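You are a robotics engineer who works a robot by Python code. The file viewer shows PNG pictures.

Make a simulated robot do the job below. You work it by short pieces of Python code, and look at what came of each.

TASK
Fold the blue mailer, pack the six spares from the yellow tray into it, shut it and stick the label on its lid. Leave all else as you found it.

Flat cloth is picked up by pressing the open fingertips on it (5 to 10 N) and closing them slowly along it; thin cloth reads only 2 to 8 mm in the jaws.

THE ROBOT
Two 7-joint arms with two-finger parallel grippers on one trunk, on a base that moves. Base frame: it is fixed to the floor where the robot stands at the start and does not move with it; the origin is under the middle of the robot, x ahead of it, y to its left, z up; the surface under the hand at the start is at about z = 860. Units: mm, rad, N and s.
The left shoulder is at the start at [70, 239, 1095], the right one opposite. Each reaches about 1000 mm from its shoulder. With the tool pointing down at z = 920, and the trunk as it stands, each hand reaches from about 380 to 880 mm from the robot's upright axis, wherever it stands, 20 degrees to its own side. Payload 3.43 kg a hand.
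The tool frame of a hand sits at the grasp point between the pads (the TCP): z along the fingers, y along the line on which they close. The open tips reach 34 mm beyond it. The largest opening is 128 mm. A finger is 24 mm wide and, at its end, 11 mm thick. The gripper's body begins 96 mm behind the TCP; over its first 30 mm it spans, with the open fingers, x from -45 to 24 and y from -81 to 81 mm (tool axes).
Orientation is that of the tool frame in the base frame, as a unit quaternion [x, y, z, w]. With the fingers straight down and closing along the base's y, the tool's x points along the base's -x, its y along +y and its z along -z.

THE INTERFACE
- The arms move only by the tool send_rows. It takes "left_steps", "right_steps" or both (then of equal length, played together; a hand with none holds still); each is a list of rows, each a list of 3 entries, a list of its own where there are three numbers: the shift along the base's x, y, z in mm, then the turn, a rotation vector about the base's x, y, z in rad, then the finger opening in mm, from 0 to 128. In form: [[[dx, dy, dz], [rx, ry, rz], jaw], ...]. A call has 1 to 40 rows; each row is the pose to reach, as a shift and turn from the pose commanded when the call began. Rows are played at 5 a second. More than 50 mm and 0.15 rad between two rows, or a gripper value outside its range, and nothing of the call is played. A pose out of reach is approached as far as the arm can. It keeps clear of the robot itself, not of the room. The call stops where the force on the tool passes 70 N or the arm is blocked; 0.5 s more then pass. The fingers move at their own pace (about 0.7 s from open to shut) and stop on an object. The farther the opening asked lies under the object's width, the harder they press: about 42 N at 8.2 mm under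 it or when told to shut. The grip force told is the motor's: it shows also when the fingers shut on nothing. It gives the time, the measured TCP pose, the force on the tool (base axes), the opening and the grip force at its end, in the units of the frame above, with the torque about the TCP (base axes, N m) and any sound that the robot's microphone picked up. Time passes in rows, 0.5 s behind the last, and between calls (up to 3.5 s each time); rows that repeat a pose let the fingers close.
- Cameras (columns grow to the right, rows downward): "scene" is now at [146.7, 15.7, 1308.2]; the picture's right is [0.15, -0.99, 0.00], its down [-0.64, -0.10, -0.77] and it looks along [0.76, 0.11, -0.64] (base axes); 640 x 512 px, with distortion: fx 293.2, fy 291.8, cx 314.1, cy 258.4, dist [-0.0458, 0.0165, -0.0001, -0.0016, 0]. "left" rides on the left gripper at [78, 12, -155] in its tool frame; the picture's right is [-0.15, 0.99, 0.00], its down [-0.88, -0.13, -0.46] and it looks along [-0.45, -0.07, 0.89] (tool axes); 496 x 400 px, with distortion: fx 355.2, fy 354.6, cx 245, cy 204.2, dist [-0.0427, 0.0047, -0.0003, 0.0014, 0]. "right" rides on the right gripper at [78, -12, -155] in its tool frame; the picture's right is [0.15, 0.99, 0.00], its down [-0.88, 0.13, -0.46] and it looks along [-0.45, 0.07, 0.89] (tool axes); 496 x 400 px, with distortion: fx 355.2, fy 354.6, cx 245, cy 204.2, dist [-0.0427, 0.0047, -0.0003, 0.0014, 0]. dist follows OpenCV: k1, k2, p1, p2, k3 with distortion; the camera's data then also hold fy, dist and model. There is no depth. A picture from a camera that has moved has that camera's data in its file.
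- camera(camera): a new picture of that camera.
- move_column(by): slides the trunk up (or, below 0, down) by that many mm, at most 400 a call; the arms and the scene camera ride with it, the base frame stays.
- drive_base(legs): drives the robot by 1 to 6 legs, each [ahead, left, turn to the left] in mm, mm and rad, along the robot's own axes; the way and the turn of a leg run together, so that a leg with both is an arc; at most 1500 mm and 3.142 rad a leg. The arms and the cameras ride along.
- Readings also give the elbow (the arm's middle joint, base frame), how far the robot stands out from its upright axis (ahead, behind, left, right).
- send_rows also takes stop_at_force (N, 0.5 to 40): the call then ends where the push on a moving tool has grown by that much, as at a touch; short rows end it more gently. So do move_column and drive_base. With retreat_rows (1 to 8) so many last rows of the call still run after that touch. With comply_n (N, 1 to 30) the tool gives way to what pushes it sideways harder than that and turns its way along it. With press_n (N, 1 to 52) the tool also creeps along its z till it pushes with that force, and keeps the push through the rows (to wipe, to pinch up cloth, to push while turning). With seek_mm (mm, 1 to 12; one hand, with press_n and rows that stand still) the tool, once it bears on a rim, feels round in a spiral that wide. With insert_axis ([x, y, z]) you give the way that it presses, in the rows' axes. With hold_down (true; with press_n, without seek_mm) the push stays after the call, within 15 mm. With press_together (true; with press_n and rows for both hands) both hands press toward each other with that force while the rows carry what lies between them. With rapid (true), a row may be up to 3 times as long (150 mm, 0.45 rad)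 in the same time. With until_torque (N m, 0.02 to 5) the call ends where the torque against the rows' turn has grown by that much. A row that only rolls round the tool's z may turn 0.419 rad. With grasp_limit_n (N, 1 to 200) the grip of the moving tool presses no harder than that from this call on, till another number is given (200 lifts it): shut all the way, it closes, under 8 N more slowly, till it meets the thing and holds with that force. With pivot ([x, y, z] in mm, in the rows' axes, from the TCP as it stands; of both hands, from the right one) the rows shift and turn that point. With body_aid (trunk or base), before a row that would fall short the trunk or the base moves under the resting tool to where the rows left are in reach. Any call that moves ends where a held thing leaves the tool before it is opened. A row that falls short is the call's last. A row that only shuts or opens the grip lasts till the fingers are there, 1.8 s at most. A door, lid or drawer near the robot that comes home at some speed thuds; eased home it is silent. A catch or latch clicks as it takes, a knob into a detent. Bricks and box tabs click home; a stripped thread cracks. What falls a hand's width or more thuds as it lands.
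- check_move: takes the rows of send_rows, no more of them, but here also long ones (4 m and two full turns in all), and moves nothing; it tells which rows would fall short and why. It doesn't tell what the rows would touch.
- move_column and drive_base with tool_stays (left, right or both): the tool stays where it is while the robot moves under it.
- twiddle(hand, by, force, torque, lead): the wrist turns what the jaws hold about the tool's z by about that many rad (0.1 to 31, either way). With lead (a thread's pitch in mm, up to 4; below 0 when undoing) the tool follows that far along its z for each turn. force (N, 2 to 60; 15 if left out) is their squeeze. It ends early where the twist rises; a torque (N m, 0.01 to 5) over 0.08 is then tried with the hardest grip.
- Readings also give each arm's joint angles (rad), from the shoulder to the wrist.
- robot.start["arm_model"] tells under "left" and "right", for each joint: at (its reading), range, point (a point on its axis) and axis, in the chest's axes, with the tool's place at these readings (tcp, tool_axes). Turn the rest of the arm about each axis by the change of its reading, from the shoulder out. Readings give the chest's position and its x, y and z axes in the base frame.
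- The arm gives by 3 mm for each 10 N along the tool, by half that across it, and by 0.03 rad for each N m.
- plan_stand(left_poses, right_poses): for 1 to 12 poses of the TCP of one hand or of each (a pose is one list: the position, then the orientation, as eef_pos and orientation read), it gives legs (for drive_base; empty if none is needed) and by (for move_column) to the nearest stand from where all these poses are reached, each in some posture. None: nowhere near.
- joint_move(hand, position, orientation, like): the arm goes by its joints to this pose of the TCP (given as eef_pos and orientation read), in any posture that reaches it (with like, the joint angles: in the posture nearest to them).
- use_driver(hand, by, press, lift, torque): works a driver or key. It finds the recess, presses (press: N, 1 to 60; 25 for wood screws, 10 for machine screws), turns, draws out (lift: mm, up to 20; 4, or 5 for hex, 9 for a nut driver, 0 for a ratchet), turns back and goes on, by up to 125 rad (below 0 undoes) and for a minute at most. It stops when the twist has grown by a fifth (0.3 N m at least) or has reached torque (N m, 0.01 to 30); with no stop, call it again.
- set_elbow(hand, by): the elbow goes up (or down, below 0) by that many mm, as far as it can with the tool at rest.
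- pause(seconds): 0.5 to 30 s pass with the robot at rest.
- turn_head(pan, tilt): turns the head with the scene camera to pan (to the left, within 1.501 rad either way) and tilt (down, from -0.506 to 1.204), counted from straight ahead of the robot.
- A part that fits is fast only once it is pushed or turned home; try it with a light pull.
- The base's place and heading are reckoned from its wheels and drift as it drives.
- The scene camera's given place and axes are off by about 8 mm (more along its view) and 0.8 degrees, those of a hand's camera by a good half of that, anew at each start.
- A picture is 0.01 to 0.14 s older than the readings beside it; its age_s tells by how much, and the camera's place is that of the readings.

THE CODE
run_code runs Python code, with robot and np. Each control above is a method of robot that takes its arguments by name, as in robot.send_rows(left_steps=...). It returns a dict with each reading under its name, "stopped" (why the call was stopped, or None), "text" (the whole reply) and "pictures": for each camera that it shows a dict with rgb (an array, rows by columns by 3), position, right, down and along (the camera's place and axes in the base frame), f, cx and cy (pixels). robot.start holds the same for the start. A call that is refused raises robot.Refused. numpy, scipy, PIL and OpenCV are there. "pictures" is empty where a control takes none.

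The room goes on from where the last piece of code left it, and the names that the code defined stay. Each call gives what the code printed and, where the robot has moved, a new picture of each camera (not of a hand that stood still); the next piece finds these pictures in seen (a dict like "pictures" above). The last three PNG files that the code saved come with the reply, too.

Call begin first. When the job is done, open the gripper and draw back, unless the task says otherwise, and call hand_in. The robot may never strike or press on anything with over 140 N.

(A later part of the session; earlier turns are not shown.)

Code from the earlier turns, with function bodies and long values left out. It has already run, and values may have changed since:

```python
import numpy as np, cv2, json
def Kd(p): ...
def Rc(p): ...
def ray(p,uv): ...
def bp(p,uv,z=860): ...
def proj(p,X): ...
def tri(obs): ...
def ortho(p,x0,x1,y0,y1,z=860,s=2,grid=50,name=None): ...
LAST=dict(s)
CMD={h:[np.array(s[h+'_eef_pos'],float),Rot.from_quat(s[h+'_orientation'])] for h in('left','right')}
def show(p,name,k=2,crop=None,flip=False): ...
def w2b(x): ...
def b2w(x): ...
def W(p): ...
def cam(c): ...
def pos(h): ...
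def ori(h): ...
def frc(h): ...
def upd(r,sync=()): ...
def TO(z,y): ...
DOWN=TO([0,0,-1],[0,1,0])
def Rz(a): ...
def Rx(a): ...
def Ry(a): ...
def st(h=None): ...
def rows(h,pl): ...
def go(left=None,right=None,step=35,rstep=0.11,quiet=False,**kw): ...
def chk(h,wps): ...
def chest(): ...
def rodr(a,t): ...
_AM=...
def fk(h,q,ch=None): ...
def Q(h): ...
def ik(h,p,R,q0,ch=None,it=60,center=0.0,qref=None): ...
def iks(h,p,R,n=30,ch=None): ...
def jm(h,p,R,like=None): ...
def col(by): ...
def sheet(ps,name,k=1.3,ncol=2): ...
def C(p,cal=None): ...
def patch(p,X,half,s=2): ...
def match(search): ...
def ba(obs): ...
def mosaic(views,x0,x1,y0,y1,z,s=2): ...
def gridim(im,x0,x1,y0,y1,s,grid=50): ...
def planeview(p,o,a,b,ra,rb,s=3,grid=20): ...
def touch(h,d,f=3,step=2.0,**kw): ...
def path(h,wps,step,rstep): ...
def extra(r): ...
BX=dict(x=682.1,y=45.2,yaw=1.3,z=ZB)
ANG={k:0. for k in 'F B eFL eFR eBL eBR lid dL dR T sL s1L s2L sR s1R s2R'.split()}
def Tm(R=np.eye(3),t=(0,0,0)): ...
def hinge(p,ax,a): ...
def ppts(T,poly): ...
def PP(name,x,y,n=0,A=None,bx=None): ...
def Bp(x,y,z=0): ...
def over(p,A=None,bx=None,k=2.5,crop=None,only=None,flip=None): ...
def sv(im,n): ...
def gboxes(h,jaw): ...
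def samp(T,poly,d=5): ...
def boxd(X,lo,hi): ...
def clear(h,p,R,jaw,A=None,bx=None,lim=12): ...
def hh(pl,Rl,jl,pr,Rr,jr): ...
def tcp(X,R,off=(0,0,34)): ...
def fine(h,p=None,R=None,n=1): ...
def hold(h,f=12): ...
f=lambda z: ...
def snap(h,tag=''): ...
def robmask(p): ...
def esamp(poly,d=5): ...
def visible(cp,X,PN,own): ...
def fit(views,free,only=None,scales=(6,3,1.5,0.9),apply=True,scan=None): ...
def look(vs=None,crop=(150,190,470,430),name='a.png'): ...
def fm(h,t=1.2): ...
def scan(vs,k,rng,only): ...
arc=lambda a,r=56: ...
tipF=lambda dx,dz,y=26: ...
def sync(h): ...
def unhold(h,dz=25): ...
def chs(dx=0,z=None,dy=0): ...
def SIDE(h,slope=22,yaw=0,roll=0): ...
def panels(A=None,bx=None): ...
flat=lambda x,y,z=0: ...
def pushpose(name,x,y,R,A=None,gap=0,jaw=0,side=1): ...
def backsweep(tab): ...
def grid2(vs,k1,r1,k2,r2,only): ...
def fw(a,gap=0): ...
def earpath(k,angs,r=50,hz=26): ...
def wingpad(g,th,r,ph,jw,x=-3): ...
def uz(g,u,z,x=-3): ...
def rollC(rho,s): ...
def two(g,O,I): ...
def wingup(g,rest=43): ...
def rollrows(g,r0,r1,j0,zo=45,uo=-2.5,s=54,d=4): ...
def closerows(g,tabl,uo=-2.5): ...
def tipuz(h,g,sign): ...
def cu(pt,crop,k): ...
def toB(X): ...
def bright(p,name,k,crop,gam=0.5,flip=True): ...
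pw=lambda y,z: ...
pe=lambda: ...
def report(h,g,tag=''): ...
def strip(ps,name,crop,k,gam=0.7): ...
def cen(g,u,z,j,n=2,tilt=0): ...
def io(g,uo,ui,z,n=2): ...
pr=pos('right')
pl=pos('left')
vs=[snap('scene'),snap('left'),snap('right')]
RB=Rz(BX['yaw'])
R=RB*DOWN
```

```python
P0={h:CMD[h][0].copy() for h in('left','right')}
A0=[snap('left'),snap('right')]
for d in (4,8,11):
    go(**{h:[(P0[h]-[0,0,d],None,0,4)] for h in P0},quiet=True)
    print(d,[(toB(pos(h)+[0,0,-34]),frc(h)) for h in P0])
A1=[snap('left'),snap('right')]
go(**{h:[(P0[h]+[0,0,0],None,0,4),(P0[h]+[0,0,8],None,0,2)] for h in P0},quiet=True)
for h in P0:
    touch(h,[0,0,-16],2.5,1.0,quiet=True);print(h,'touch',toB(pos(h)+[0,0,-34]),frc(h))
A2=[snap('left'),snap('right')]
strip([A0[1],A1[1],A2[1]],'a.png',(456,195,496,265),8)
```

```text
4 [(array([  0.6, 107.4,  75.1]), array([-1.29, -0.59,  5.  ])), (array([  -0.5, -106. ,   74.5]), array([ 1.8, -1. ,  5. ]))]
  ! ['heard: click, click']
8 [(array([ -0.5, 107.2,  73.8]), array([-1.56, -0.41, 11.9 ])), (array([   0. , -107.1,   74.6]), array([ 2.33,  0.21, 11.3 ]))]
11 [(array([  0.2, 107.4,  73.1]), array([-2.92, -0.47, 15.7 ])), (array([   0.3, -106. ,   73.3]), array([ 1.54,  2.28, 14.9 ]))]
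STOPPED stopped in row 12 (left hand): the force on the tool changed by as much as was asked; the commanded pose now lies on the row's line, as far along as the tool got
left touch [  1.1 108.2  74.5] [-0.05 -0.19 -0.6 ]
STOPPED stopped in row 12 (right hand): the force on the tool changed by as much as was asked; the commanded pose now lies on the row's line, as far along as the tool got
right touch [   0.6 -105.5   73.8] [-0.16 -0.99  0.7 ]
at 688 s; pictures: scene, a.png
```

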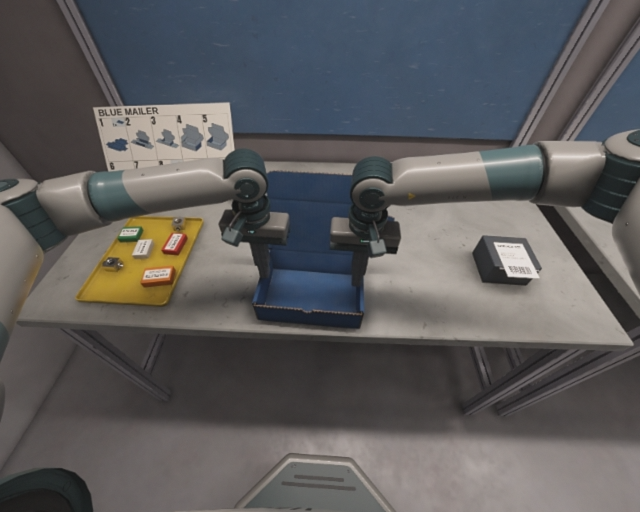

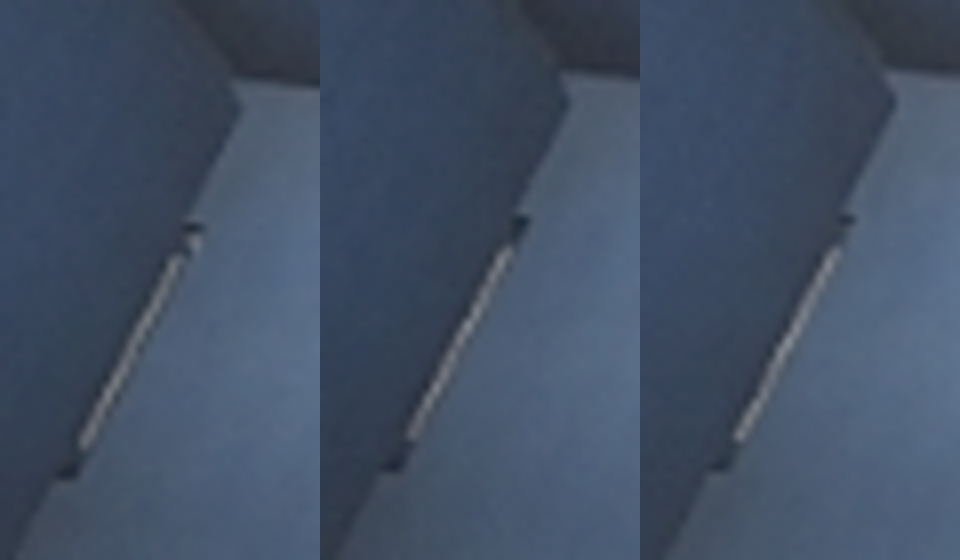

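```python
def strippress(h,g,tilt=18,depths=(5,10,14,18),x=0,yc=113.5,obs=None):
    R=RB*Rx(g*tilt)*DOWN
    X=Bp(x,g*yc,76)
    go(**{h:[(tcp(X+[0,0,14],R),R,0,3),(tcp(X+[0,0,6],R),R,0,2)]},quiet=True)
    touch(h,[0,0,-16],2.5,1.0,quiet=True)
    tip=lambda:toB(pos(h)+ori(h).apply([0,0,34]))
    print(h,'touch',tip(),frc(h));p0=CMD[h][0].copy();S=[snap(obs)] if obs else []
    for d in depths:
        go(**{h:[(p0-[0,0,d],None,0,4)]},quiet=True);print(d,tip(),frc(h))
    if obs:S.append(snap(obs))
    go(**{h:[(p0,None,0,4),(p0+[0,0,12],None,0,2)]},quiet=True)
    if obs:S.append(snap(obs))
    return S
print((RB*Rx(18)*DOWN).apply([0,0,1]))
go(left=[pos('left')+[0,0,15]],right=[pos('right')+[0,0,15]],quiet=True)
Ro=RB*Rx(12)*Ry(-3)*DOWN
po=tcp(Bp(8,-50,30),Ro)
Rl=RB*Rx(18)*DOWN
print(clear('right',po,Ro,40),hh(tcp(Bp(0,113.5,76),Rl),Rl,0,po,Ro,40))
go(right=[(tcp(Bp(8,-50,95),Ro),Ro,40),(po,Ro,40,2)])
S=strippress('left',1,obs='right')
bright(S[0],'b.png',2,None,0.7)
```

```text
[ 0.01  0.31 -0.95]
{} (19.6, 'body', 'body')
right p [588.82  -8.46 926.5 ] z [ 0.06  0.2  -0.98] y [0.04 0.98 0.2 ] F [ 0.16  0.99 -0.5 ] gap 40.2 grip 0.1 t 690.6
STOPPED stopped in row 10 (left hand): the force on the tool changed by as much as was asked; the commanded pose now lies on the row's line, as far along as the tool got
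left touch [  0.1 111.6  75.5] [ 0.34  0.12 -0.1 ]
5 [  0.1 111.5  75.1] [-1.26  0.33 10.5 ]
10 [ -0.3 111.4  74.2] [-1.89 -0.12 18.  ]
14 [ -0.7 110.4  73.9] [-0.46  0.23 26.  ]
18 [ -0.7 110.4  73.8] [-2.04  1.27 35.4 ]
at 700 s; pictures: scene, right, left, b.png
```

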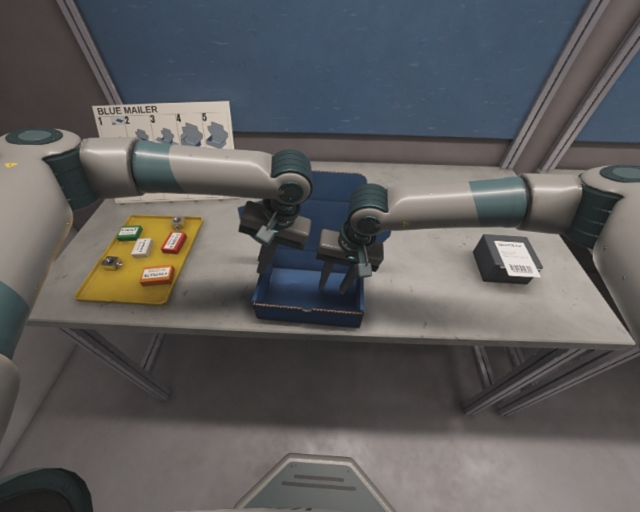

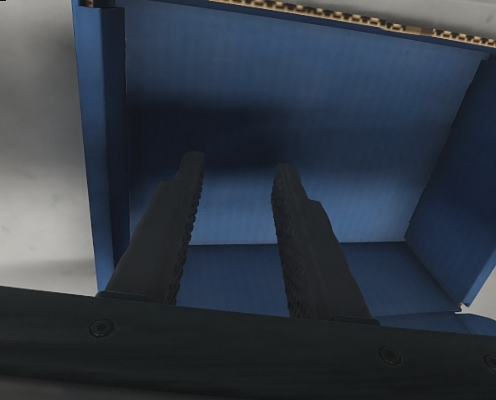

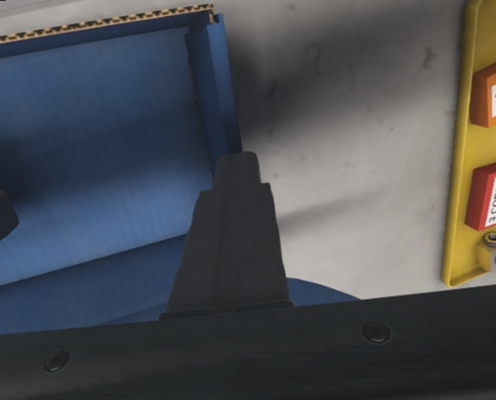

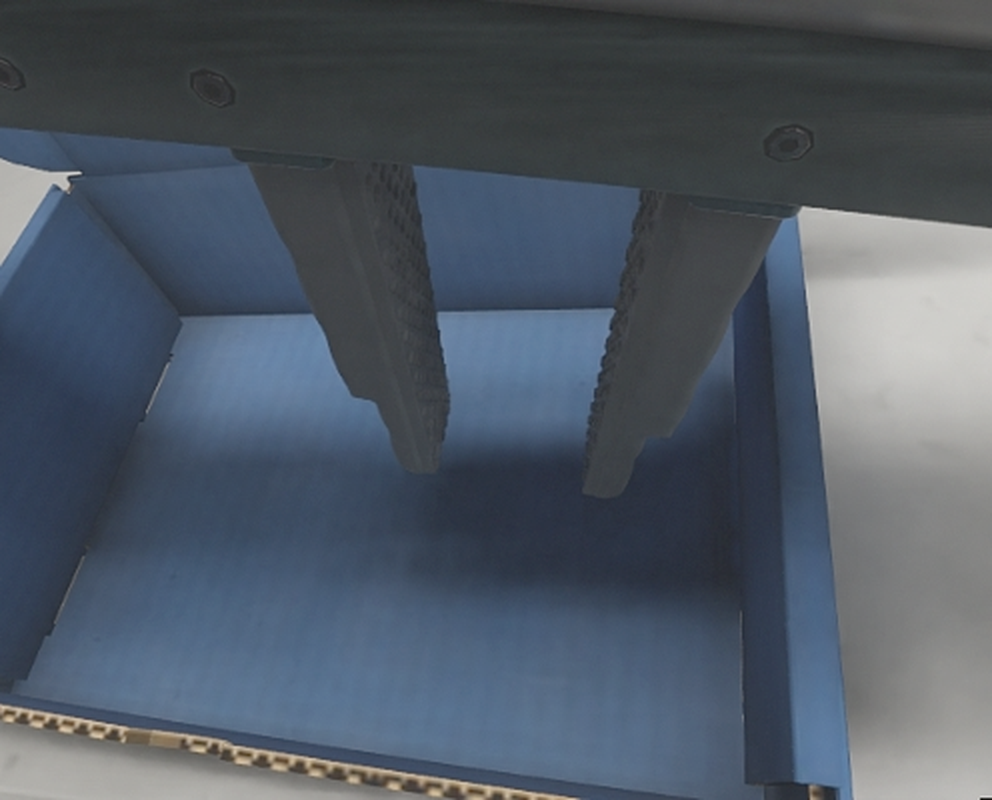

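```python
strip(S,'a.png',(400,70,480,235),5)
Ro=RB*DOWN
go(right=[(tcp(Bp(8,-60,100),CMD['right'][1]),None,40),(tcp(Bp(0,-113,100),RB*Rx(-18)*DOWN),RB*Rx(-18)*DOWN,0)],left=[(tcp(Bp(0,110,100),RB*DOWN),RB*DOWN,0)],quiet=True)
Ro=RB*Rx(-12)*Ry(-3)*DOWN
go(left=[(tcp(Bp(8,52,98),Ro),Ro,40),(tcp(Bp(8,52,30),Ro),Ro,40,2)])
S2=strippress('right',-1,obs='left')
strip(S2,'b.png',(10,70,90,235),5)
```

```text
left p [593.54 109.28 925.1 ] z [ 0.04 -0.22 -0.98] y [ 0.04  0.98 -0.21] F [0.73 0.01 0.  ] gap 39.7 grip 0.1 t 704.8
STOPPED stopped in row 12 (right hand): the force on the tool changed by as much as was asked; the commanded pose now lies on the row's line, as far along as the tool got
right touch [  -2.3 -112.7   75.2] [-0.47 -0.6   0.8 ]
5 [  -3.5 -112.4   72.8] [ 2.38 -0.01  9.8 ]
10 [  -3.5 -112.2   72.5] [ 1.84 -1.63 18.  ]
14 [  -2.4 -113.    72.3] [-0.06 -2.57 25.9 ]
18 [  -2.4 -112.9   72. ] [-0.09 -3.08 33.3 ]
at 715 s; pictures: scene, right, left, a.png, b.png
```

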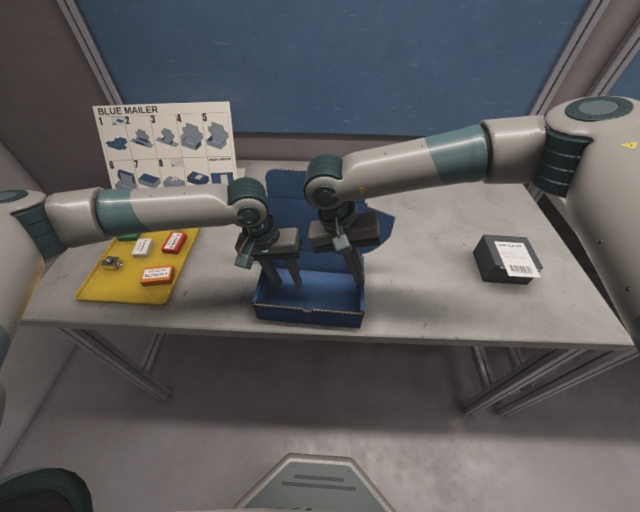

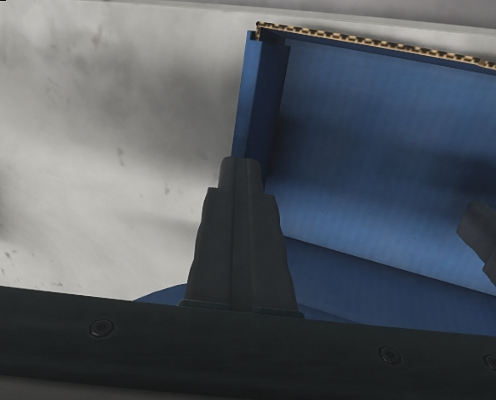

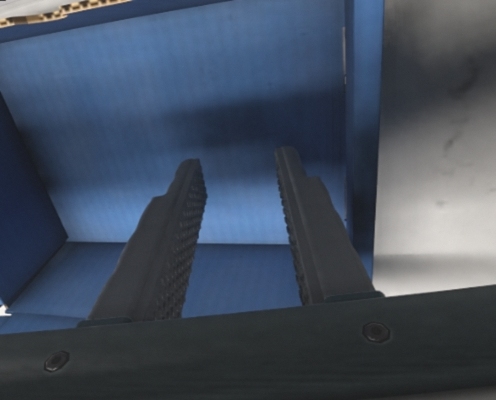

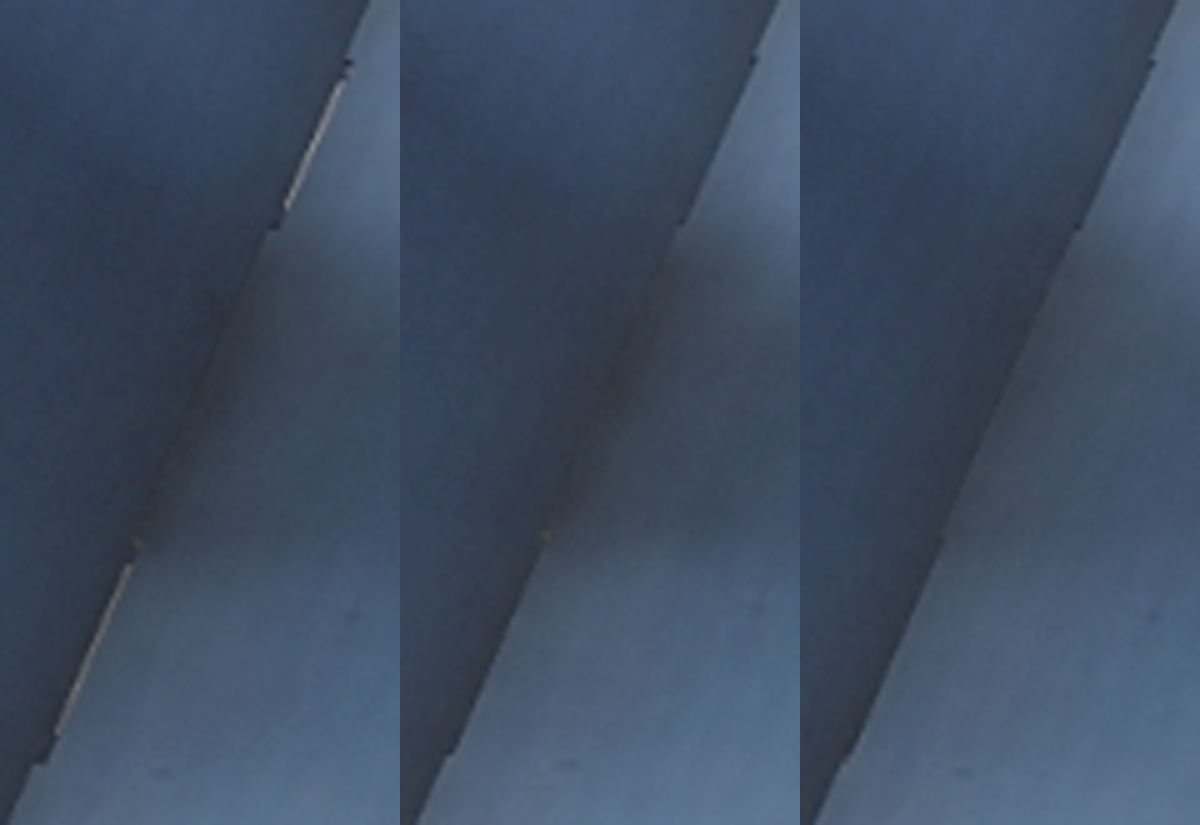

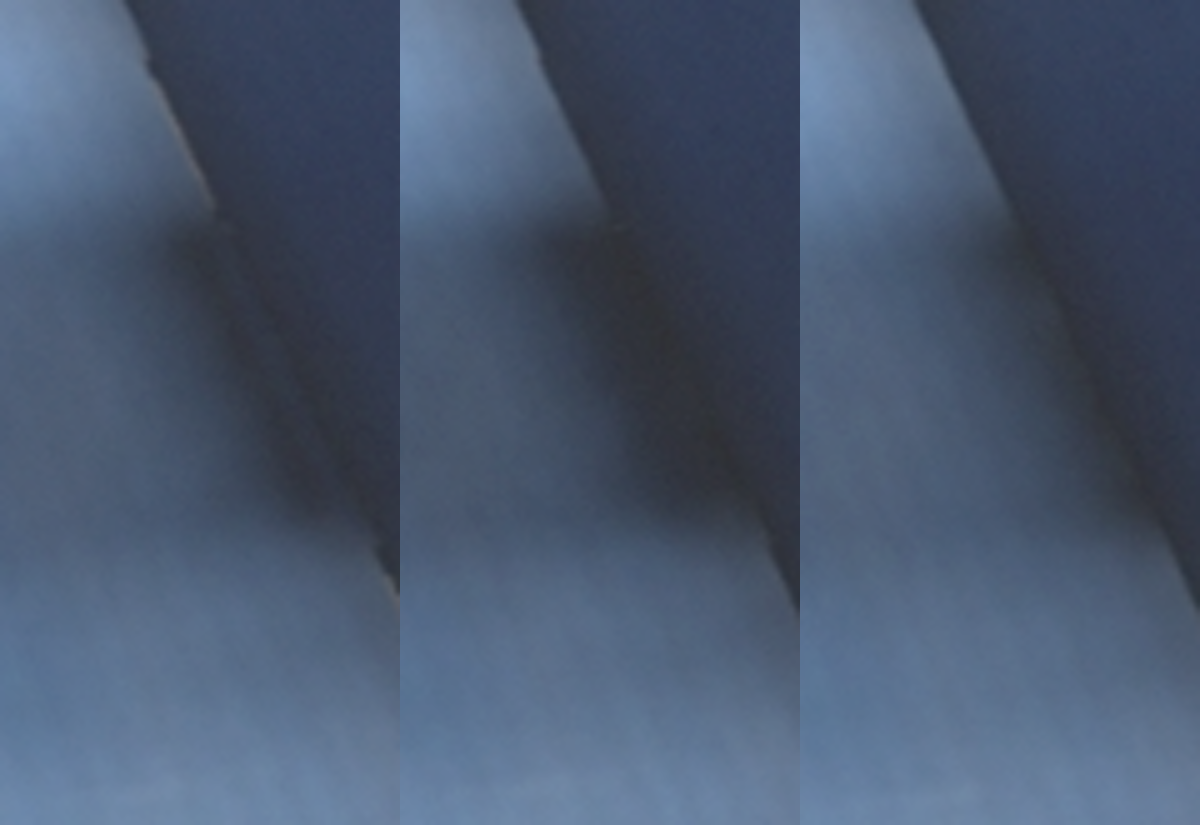

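```python
go(left=[(tcp(Bp(0,60,110),CMD['left'][1]),None,40)],right=[(pos('right')+[0,0,25],None,0),(np.array([540,-190,1060]),DOWN,40)],quiet=True)
go(left=[(np.array([560,200,1060]),DOWN,100),(np.array([640,520,1080]),DOWN,110,2)])
print(Q('left'))
T1=snap('left');bright(T1,'a.png',2,None,0.8)
sc=snap('scene');show(sc,'b.png',7,(60,200,220,320))
```

```text
left p [ 639.81  521.65 1078.6 ] z [ 0.   -0.01 -1.  ] y [ 0.01  1.   -0.01] F [0.66 0.55 0.6 ] gap 110.3 grip 0.1 t 721.0
[ 1.5   1.15 -1.44  1.54  1.54 -1.62  0.38]
at 721 s; pictures: scene, right, left, a.png, b.png
```

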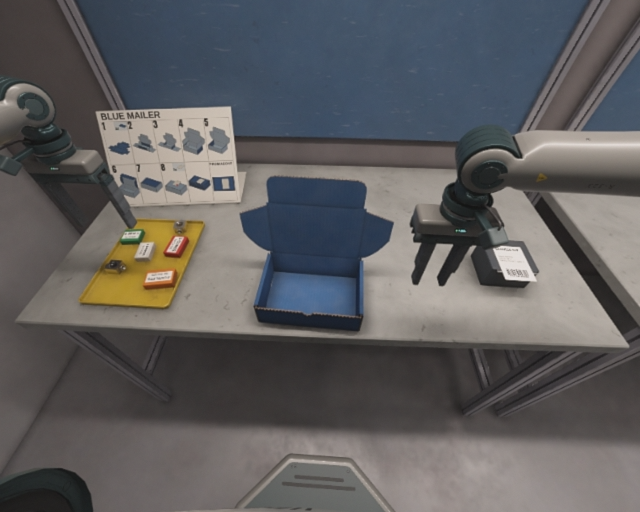

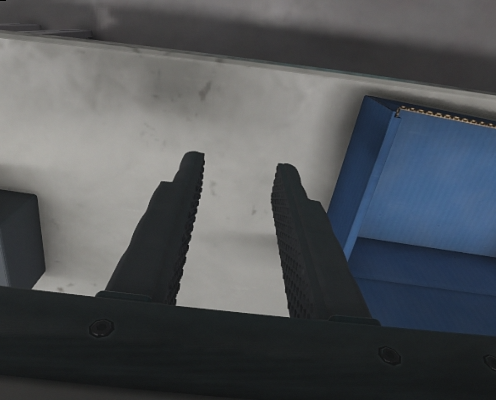

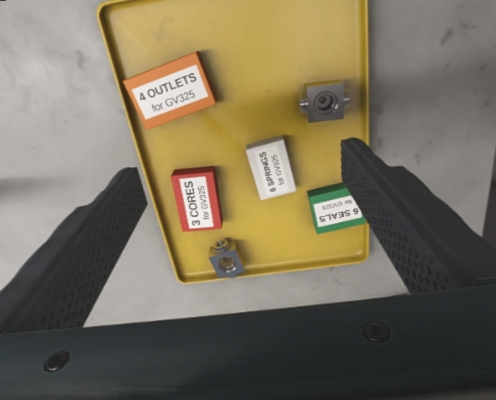

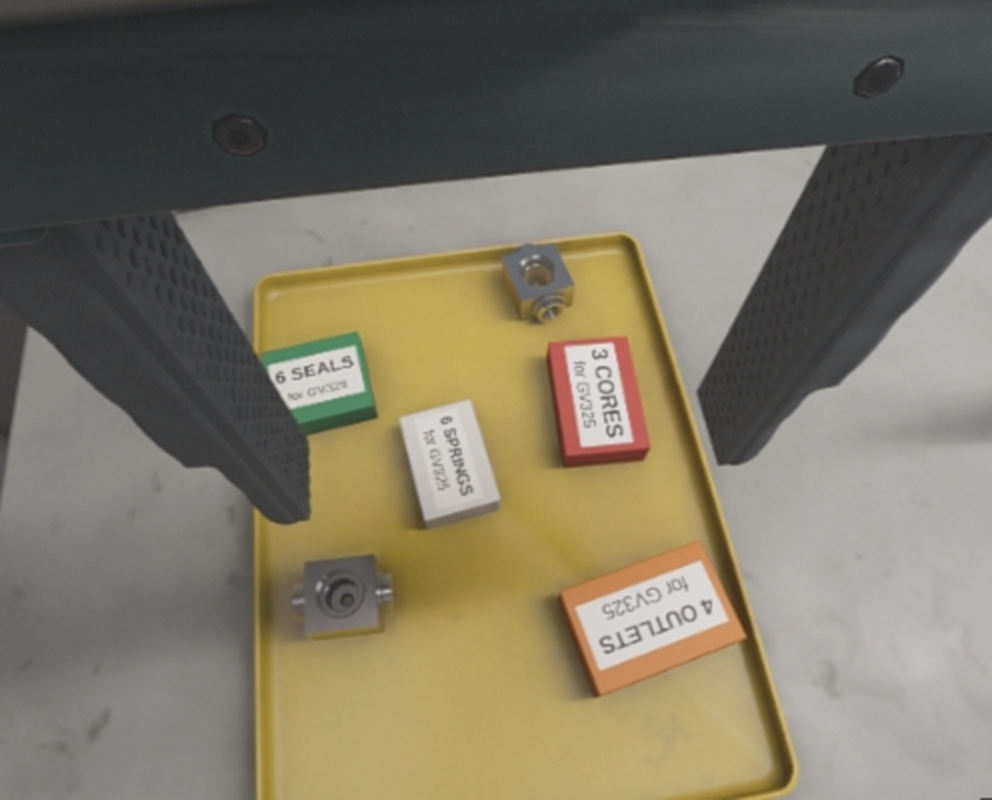

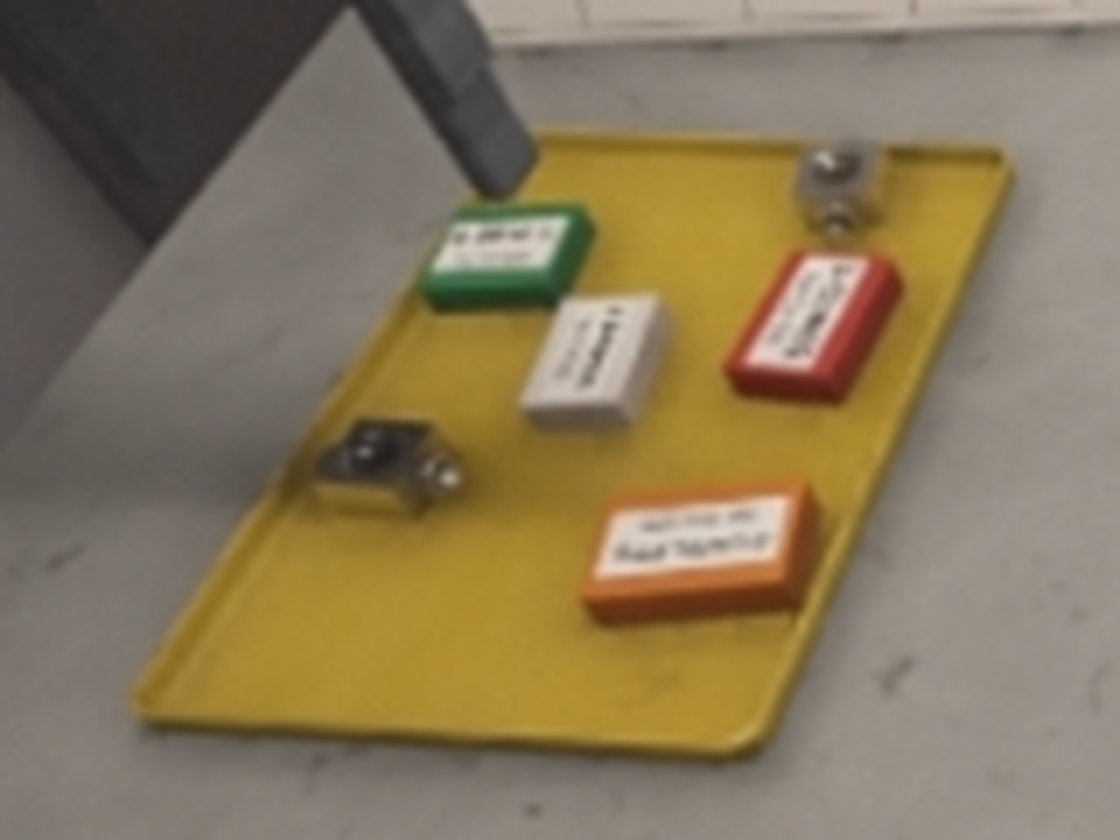

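```python
r=robot.drive_base(legs=[[65,90,0]]);upd(r,('left','right'));print(extra(r),LAST['robot x, y, heading']);st()
TV=[]
for p,R in (([700,590,1060],DOWN),([600,490,1060],DOWN),([720,470,1050],Rx(10)*DOWN)):
    go(left=[(np.array(p,float),R,128,3)],quiet=True);TV.append(snap('left'))
for i,t in enumerate(TV): bright(t,'abc'[i]+'.png',2.5,(0,0,496,320),0.8)
```

```text
[] [72.4, 113.7, 0.263]
left p [ 703.08  609.74 1079.7 ] z [ 0. -0. -1.] y [ 0.01  1.   -0.  ] F [-0.58 -1.4   0.4 ] gap 110.3 grip 0.1 t 723.0
right p [ 602.76 -102.3  1062.  ] z [-0. -0. -1.] y [ 0.  1. -0.] F [-0.29  0.08  0.4 ] gap 40.0 grip 0.0 t 723.0
at 728 s; pictures: scene, right, left, a.png, b.png, c.png
```

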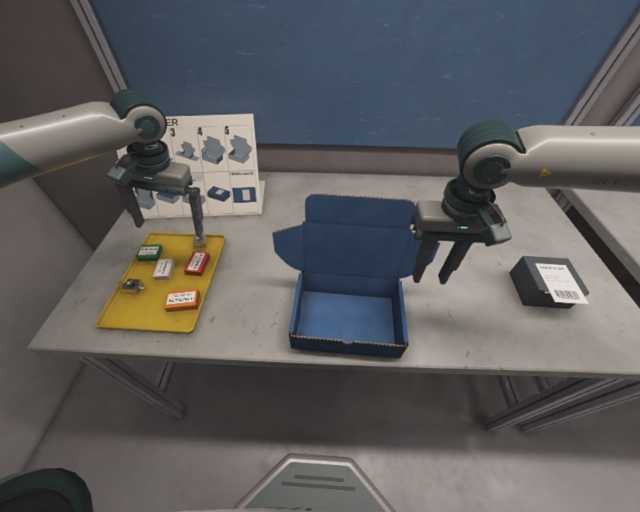

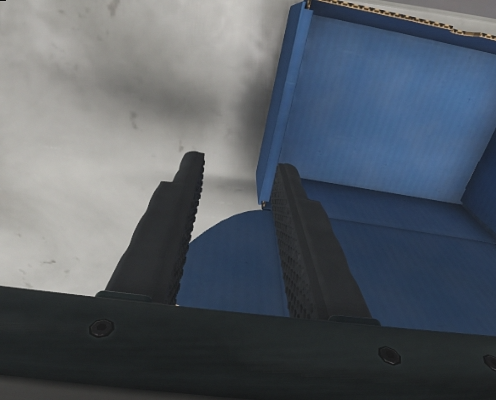

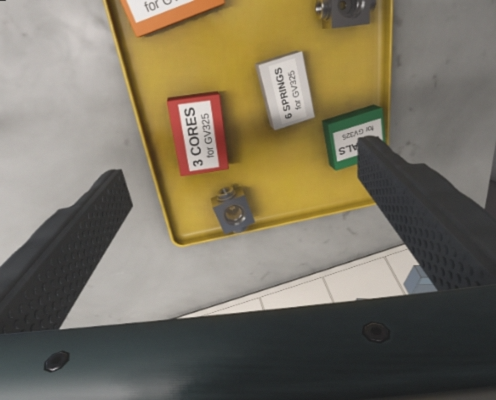

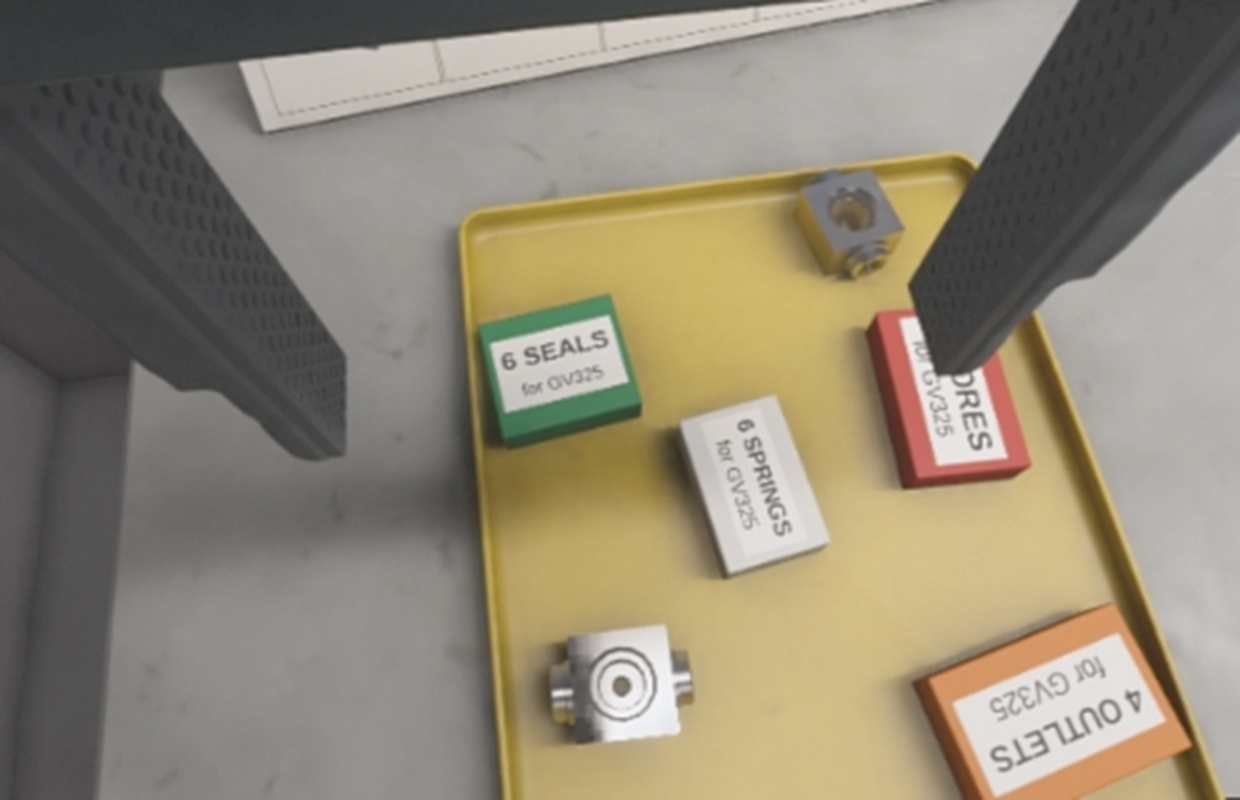

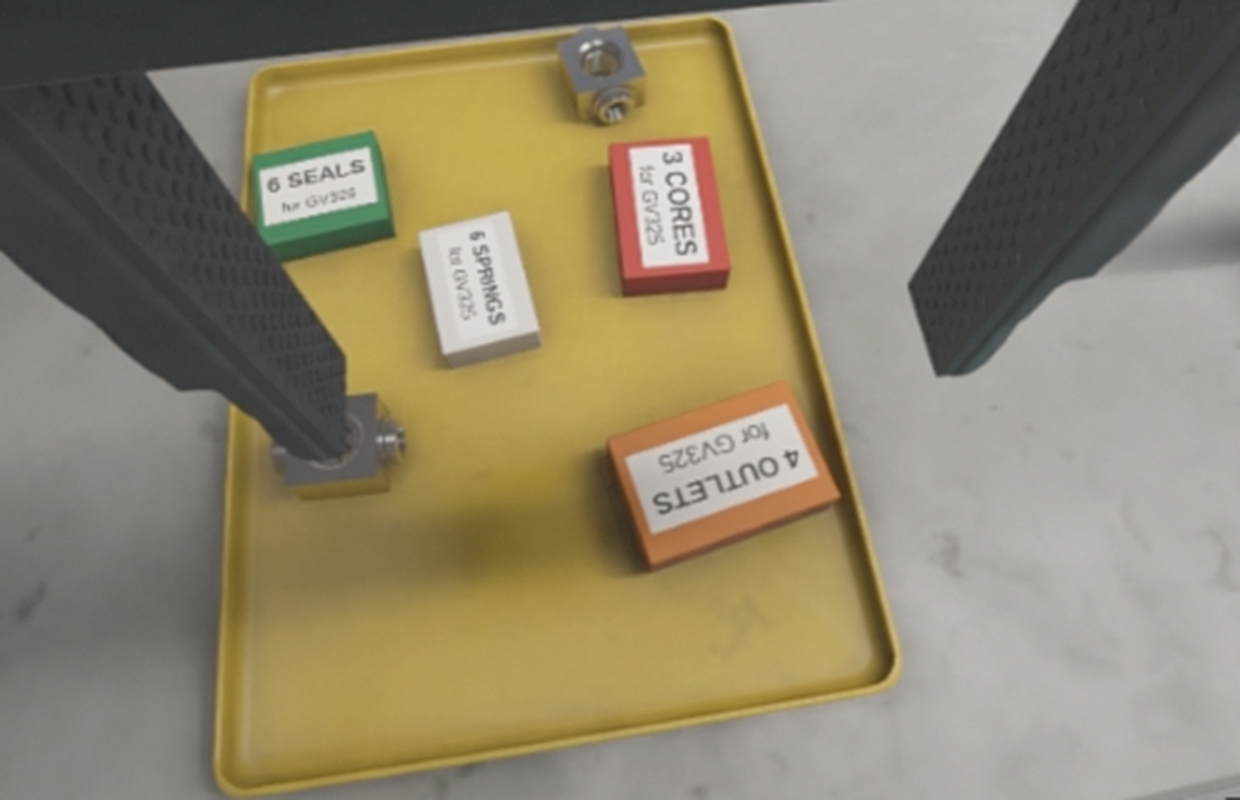

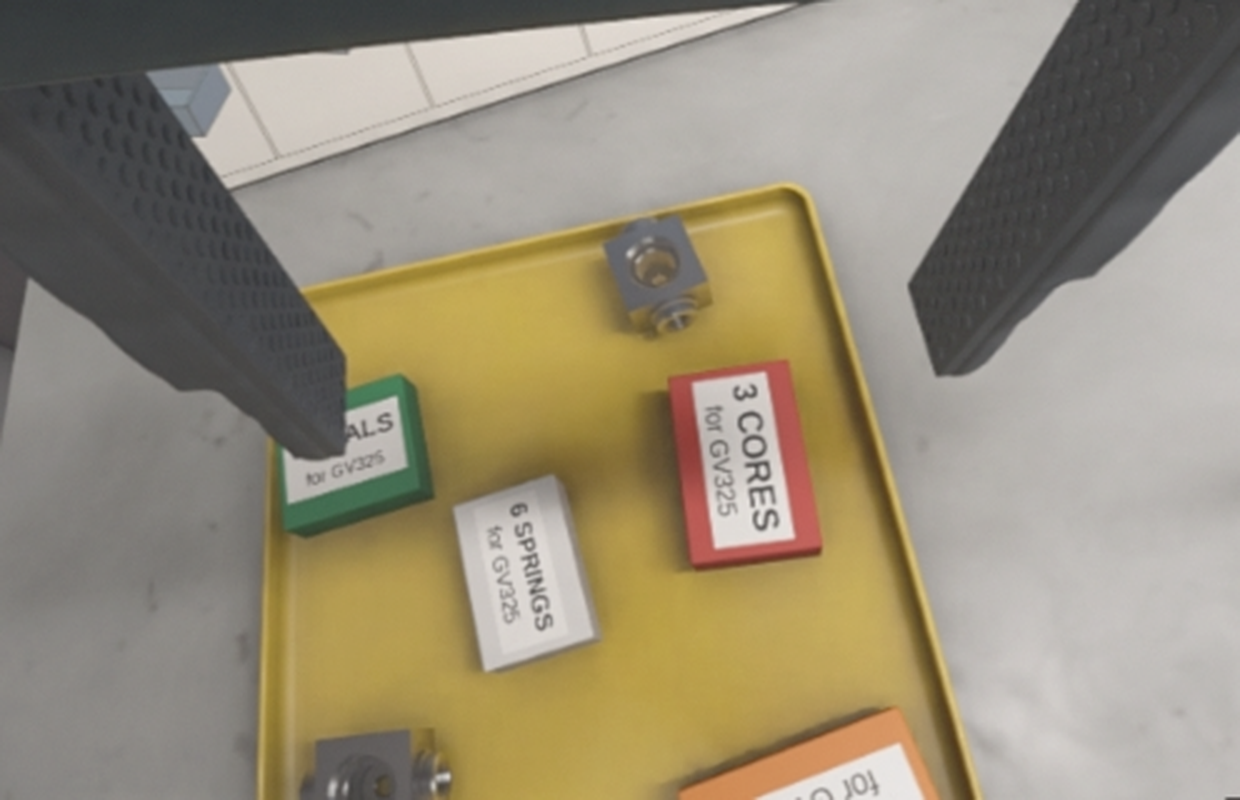

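```python
go(right=[(np.array([540,-220,1080]),DOWN,40)],quiet=True)
N=None
obs={'green':[[(480,324),(610,295),(641,402),(503,435)],[(252,157),(375,131),(391,216),N],[N,(403,375),(424,488),(282,528)]],
'white':[[(680,422),(776,396),(830,541),(725,573)],[(419,231),(509,212),(540,331),(443,355)],[(453,506),(554,475),(592,640),(484,671)]],
'red':[[(877,312),N,(1031,465),(917,475)],[(610,143),(708,137),(730,269),(623,279)],[(669,378),(788,361),(822,548),(692,564)]],
'orange':[[(927,678),(1112,603),(1191,745),N],[(612,438),(783,381),(839,497),(650,566)],[(680,790),(895,708),N,N]],
'v1':[[(567,636),(666,625),(681,733),(576,743)],[N,(377,394),(377,476),(286,485)],[(316,741),(411,730),N,N]],
'v2':[[(805,186),(870,169),(904,229),(836,251)],[(557,42),(622,27),(645,74),(577,92)],[(604,242),(679,215),(709,280),(629,311)]]}
from scipy.optimize import least_squares
CS=[C(t) for t in TV]
UV=lambda q:np.array([495.5-q[0]/2.5,319.5-q[1]/2.5])
def rect(v):
    x,y,z,a,L,Wd=v;R=Rz(a)
    return np.array([[x,y,z]])+R.apply([[L/2,Wd/2,0],[L/2,-Wd/2,0],[-L/2,-Wd/2,0],[-L/2,Wd/2,0]])
IT={}
for k,o in obs.items():
    P=np.array([bp(CS[i],UV(q),885) for i in range(3) for q in o[i] if q]).mean(0)
    def res(v):
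        X=rect(v);return np.concatenate([np.ravel(proj(CS[i],X[j]))[:2]-UV(q) for i in range(3) for j,q in enumerate(o[i]) if q])
    s=least_squares(res,[P[0],P[1],885,0,40,40]);IT[k]=s.x;print(k,s.x.round(1),'rms',np.sqrt((s.fun**2).mean()).round(2))
for nm,l in (('rim far-left',[(0,(468,215)),(1,(255,72))]),('rim far-right',[(0,(966,156)),(1,(724,19)),(2,(799,187))]),('red bottom nl',[(0,(903,488)),(1,(623,295))]),('white bottom nl',[(1,(449,367)),(0,(727,578))]),('green bottom nr',[(1,(395,236)),(0,(641,417)),(2,(434,497))])):
    print(nm,tri([(CS[i],UV(q)) for i,q in l]))
```

```text
green [764.3 610.2 882.2   6.8  48.3  55.8] rms 0.58
white [706.6 543.4 883.4   7.2  59.3  39.7] rms 0.39
red [731.7 458.4 886.   -2.7  68.8  44.8] rms 0.58
orange [612.7 457.4 887.1  10.8  49.4  73.3] rms 0.83
v1 [643.4 601.4 888.6  -1.9  33.2  33.8] rms 0.46
v2 [816.  477.  888.7  10.8  32.9  32.8] rms 0.65
rim far-left (array([839.29, 643.22, 879.27]), [np.float64(1.5545448026111555), np.float64(1.4018366681305385)])
rim far-right (array([844.14, 411.61, 876.6 ]), [np.float64(0.407425330469549), np.float64(0.40425356289593284), np.float64(0.38434901833558943)])
red bottom nl (array([698.1 , 483.16, 870.65]), [np.float64(0.5478880105980151), np.float64(0.4970819680377453)])
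white bottom nl (array([674.04, 558.49, 872.65]), [np.float64(0.8220124351064206), np.float64(0.9154130966478654)])
green bottom nr (array([742.72, 580.14, 867.47]), [np.float64(0.6071845148890013), np.float64(0.3595173734487124), np.float64(0.4149943770257341)])
at 730 s; pictures: scene, right
```

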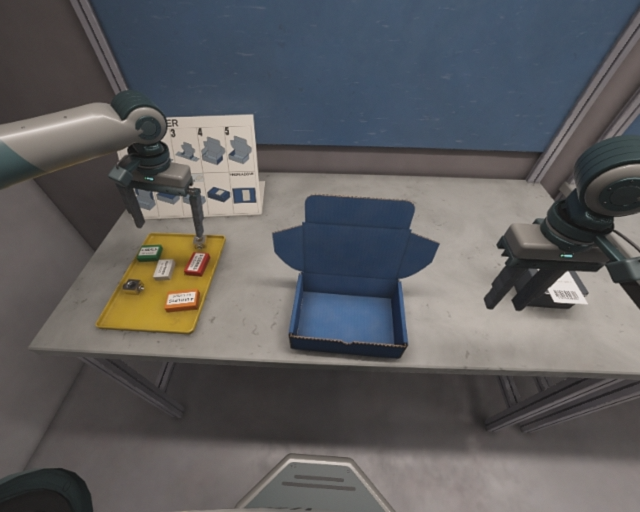

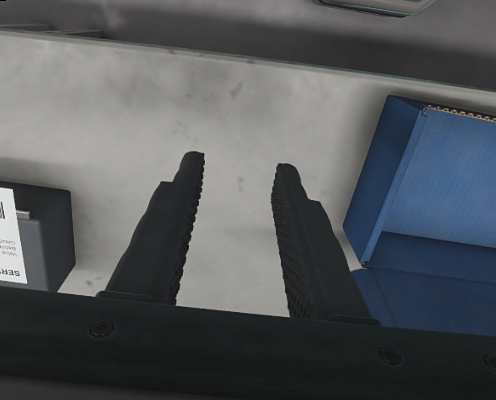

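```python
TILT=Ry(-10)
go(left=[(np.array([590,330,1050.]),TILT*DOWN,60),(np.array([575,70,1030.]),RB*TILT*DOWN,100,3)])
vs=[snap('scene'),snap('left'),snap('right')]
print(fit(vs,['x','y','yaw','F','B','lid'],only=['base','F','B','lid','dR','dL','sL','s1L','sR','s1R','T'],scales=(3,2,1.5,0.9)))
RB=Rz(BX['yaw']);ey=RB.apply([0,1,0])
look(vs,crop=(230,180,470,360))
PL={'white':(0,(40,0)),'orange':(-90,(33,63)),'red':(0,(35,-63)),'green':(-90,(-26,0)),'v1':(-90,(-34,63)),'v2':(0,(-32,-63))}
def pickpose(k,zt=872):
    x,y,z,a,L,Wd=IT[k];dy=PL[k][0];R=Rz(a+dy)*TILT*DOWN
    w=Wd if dy==0 else L
    return tcp([x,y,zt],R,(0,0,34))+R.apply([0,0,1])*[1,1,0]*5,R,w
def placepose(k,zt=872):
    R=RB*TILT*DOWN;X=Bp(*PL[k][1],0);X[2]=zt
    return tcp(X,R)+R.apply([0,0,1])*[1,1,0]*5,R
for k in PL:
    p,R,w=pickpose(k);q,e,a=ik('left',p,R,Q('left'));p2,R2=placepose(k);q2,e2,a2=ik('left',p2,R2,Q('left'))
    print(k,p,round(w),q.round(2),round(e,1),round(a,3),'|',q2.round(2),round(e2,1),round(a2,3),clear('left',p2,R2,w+7))
print(_AM['left']['rg'])
```

```text
left p [ 576.1    72.12 1028.9 ] z [ 0.17 -0.01 -0.99] y [ 0.03  1.   -0.  ] F [0.81 0.3  0.1 ] gap 99.7 grip 0.2 t 733.8
{'x': 588.3, 'y': 47.5, 'yaw': -1.6, 'F': 86.8, 'B': 87.6, 'lid': -2.8}
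({'F': np.float64(86.82499999999999), 'B': np.float64(87.625), 'lid': np.float64(-2.75)}, {'x': np.float64(588.3), 'y': np.float64(47.5), 'yaw': np.float64(-1.6075)})
white [701.62 542.81 905.48] 40 [ 1.26  1.11 -1.6   1.7   1.26 -1.16  0.78] 0.0 0.0 | [ 1.25  0.21 -1.65  1.83  1.06 -1.52  1.63] 0.0 0.0 {'base': (6.8, 'f+'), 'table': (9.6, 'f+')}
orange [611.73 462.33 905.48] 49 [ 1.35  1.17 -1.75  1.93  1.45 -1.09 -0.62] 0.1 0.0 | [ 1.25  0.36 -1.66  1.96  1.04 -1.51  1.6 ] 0.0 0.0 {'base': (6.6, 'f-'), 'eBL': (10.6, 'f+u'), 's1L': (5.6, 'f+u'), 's2L': (5.6, 'f+u'), 'table': (9.6, 'f+')}
red [726.66 458.64 905.48] 45 [ 1.28  0.97 -1.6   1.71  1.25 -1.19  0.75] 0.0 0.0 | [ 1.25  0.06 -1.65  1.72  1.07 -1.53  1.66] 0.0 0.0 {'base': (6.8, 'f+'), 's1R': (7.9, 'f-u'), 's2R': (7.9, 'f-u'), 'table': (9.6, 'f+')}
green [763.7  615.23 905.48] 48 [ 1.32  0.96 -1.62  1.07  1.75 -1.24 -1.39] 0.2 0.0 | [ 1.24  0.2  -1.7   2.01  1.02 -1.58  1.81] 0.0 0.0 {'base': (6.8, 'f-'), 'table': (9.6, 'f+')}
v1 [643.6  606.47 905.48] 33 [ 1.33  1.23 -1.7   1.55  1.68 -1.16 -1.34] 0.0 0.0 | [ 1.23  0.35 -1.7   2.14  1.   -1.57  1.78] 0.0 0.0 {'base': (6.6, 'f+'), 'table': (9.6, 'f+')}
v2 [811.01 476.03 905.48] 33 [ 1.29  0.81 -1.56  1.37  1.29 -1.22  0.79] 0.0 0.0 | [ 1.24  0.05 -1.7   1.89  1.04 -1.59  1.84] 0.0 0.0 {'base': (6.6, 'f+'), 'table': (9.6, 'f+')}
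[[-1.15  2.97]
 [-0.4   2.57]
 [-2.57  2.57]
 [ 0.03  2.51]
 [-2.86  2.86]
 [-2.01  2.01]
 [-3.    3.  ]]
at 734 s; pictures: scene, left, a.png
```

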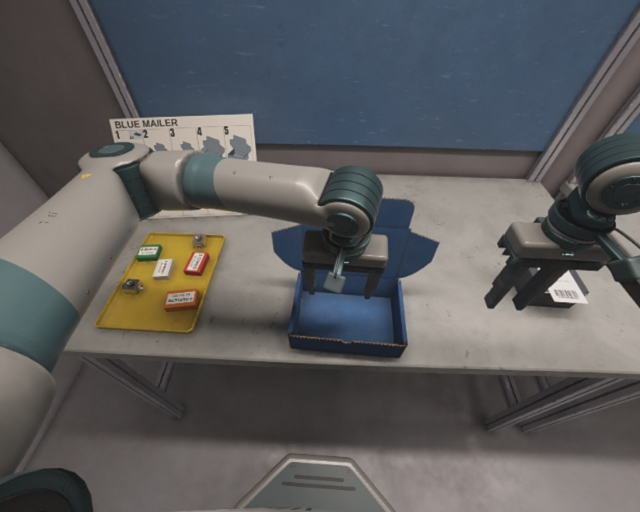

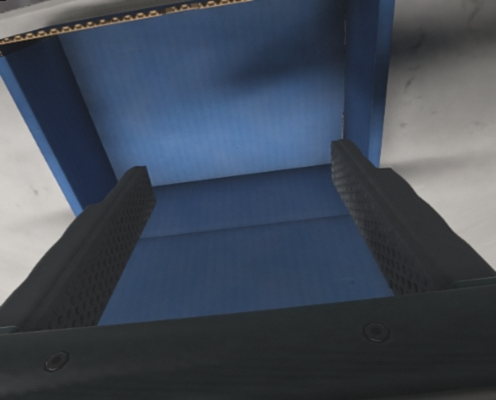

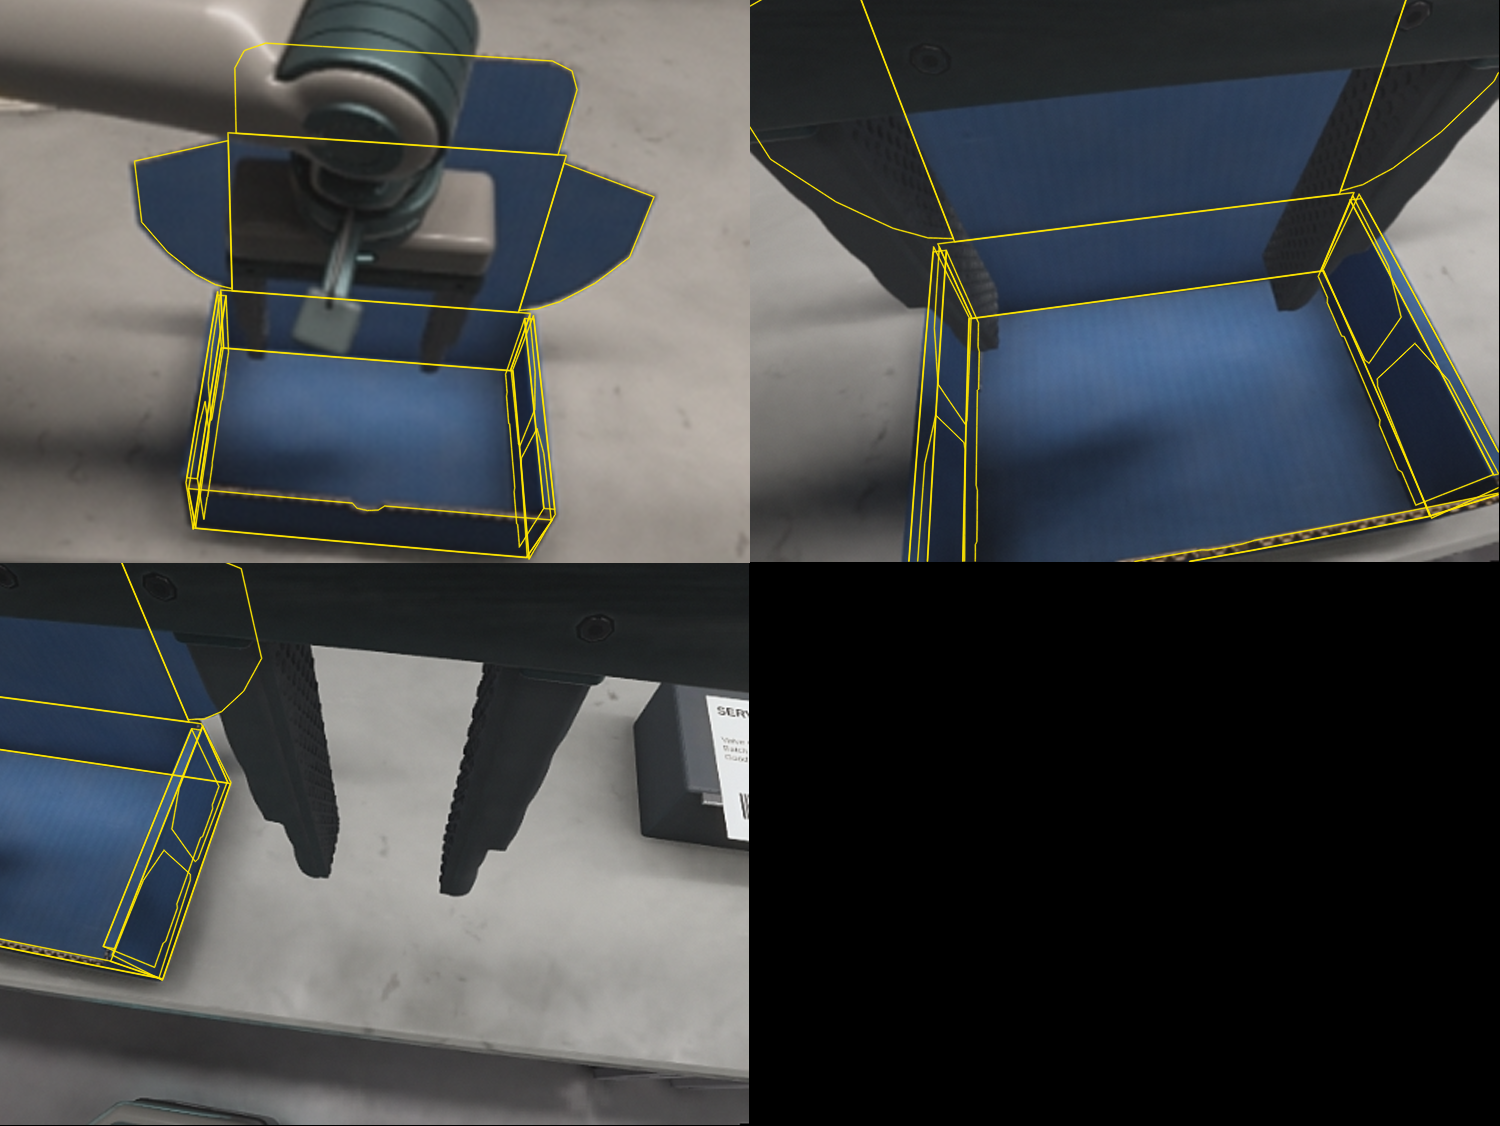

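```python
def drawit(p,k,name,extra_pts=None):
    im=cv2.resize((255*(p['rgb']/255.)**0.8).astype('u1'),None,fx=2,fy=2,interpolation=cv2.INTER_CUBIC);c=C(p)
    X=rect(IT[k]);uv=np.array([np.ravel(proj(c,x))[:2] for x in X])*2+0.5
    cv2.polylines(im,[uv.round().astype(np.int32)],True,(255,0,255),1)
    sv(np.ascontiguousarray(im[::-1,::-1]),name)
def over_item(k,extra_open=18,dz=45):
    p,R,w=pickpose(k)
    wps=[]
    if CMD['left'][0][1]<300: wps.append((np.array([585,340,1030.]),TILT*DOWN,w+extra_open))
    wps+=[(p+[0,0,110],R,w+extra_open),(p+[0,0,dz],R,w+extra_open,4)]
    go(left=wps);drawit(snap('left'),k,'a.png')
over_item('white')
```

```text
left p [703.1  547.55 950.3 ] z [ 0.17  0.02 -0.98] y [-0.12  0.99  0.  ] F [-0.52 -0.79 -0.8 ] gap 57.5 grip 0.1 t 738.2
   off target by 5.0 mm 0.003 rad
at 738 s; pictures: scene, left, a.png
```

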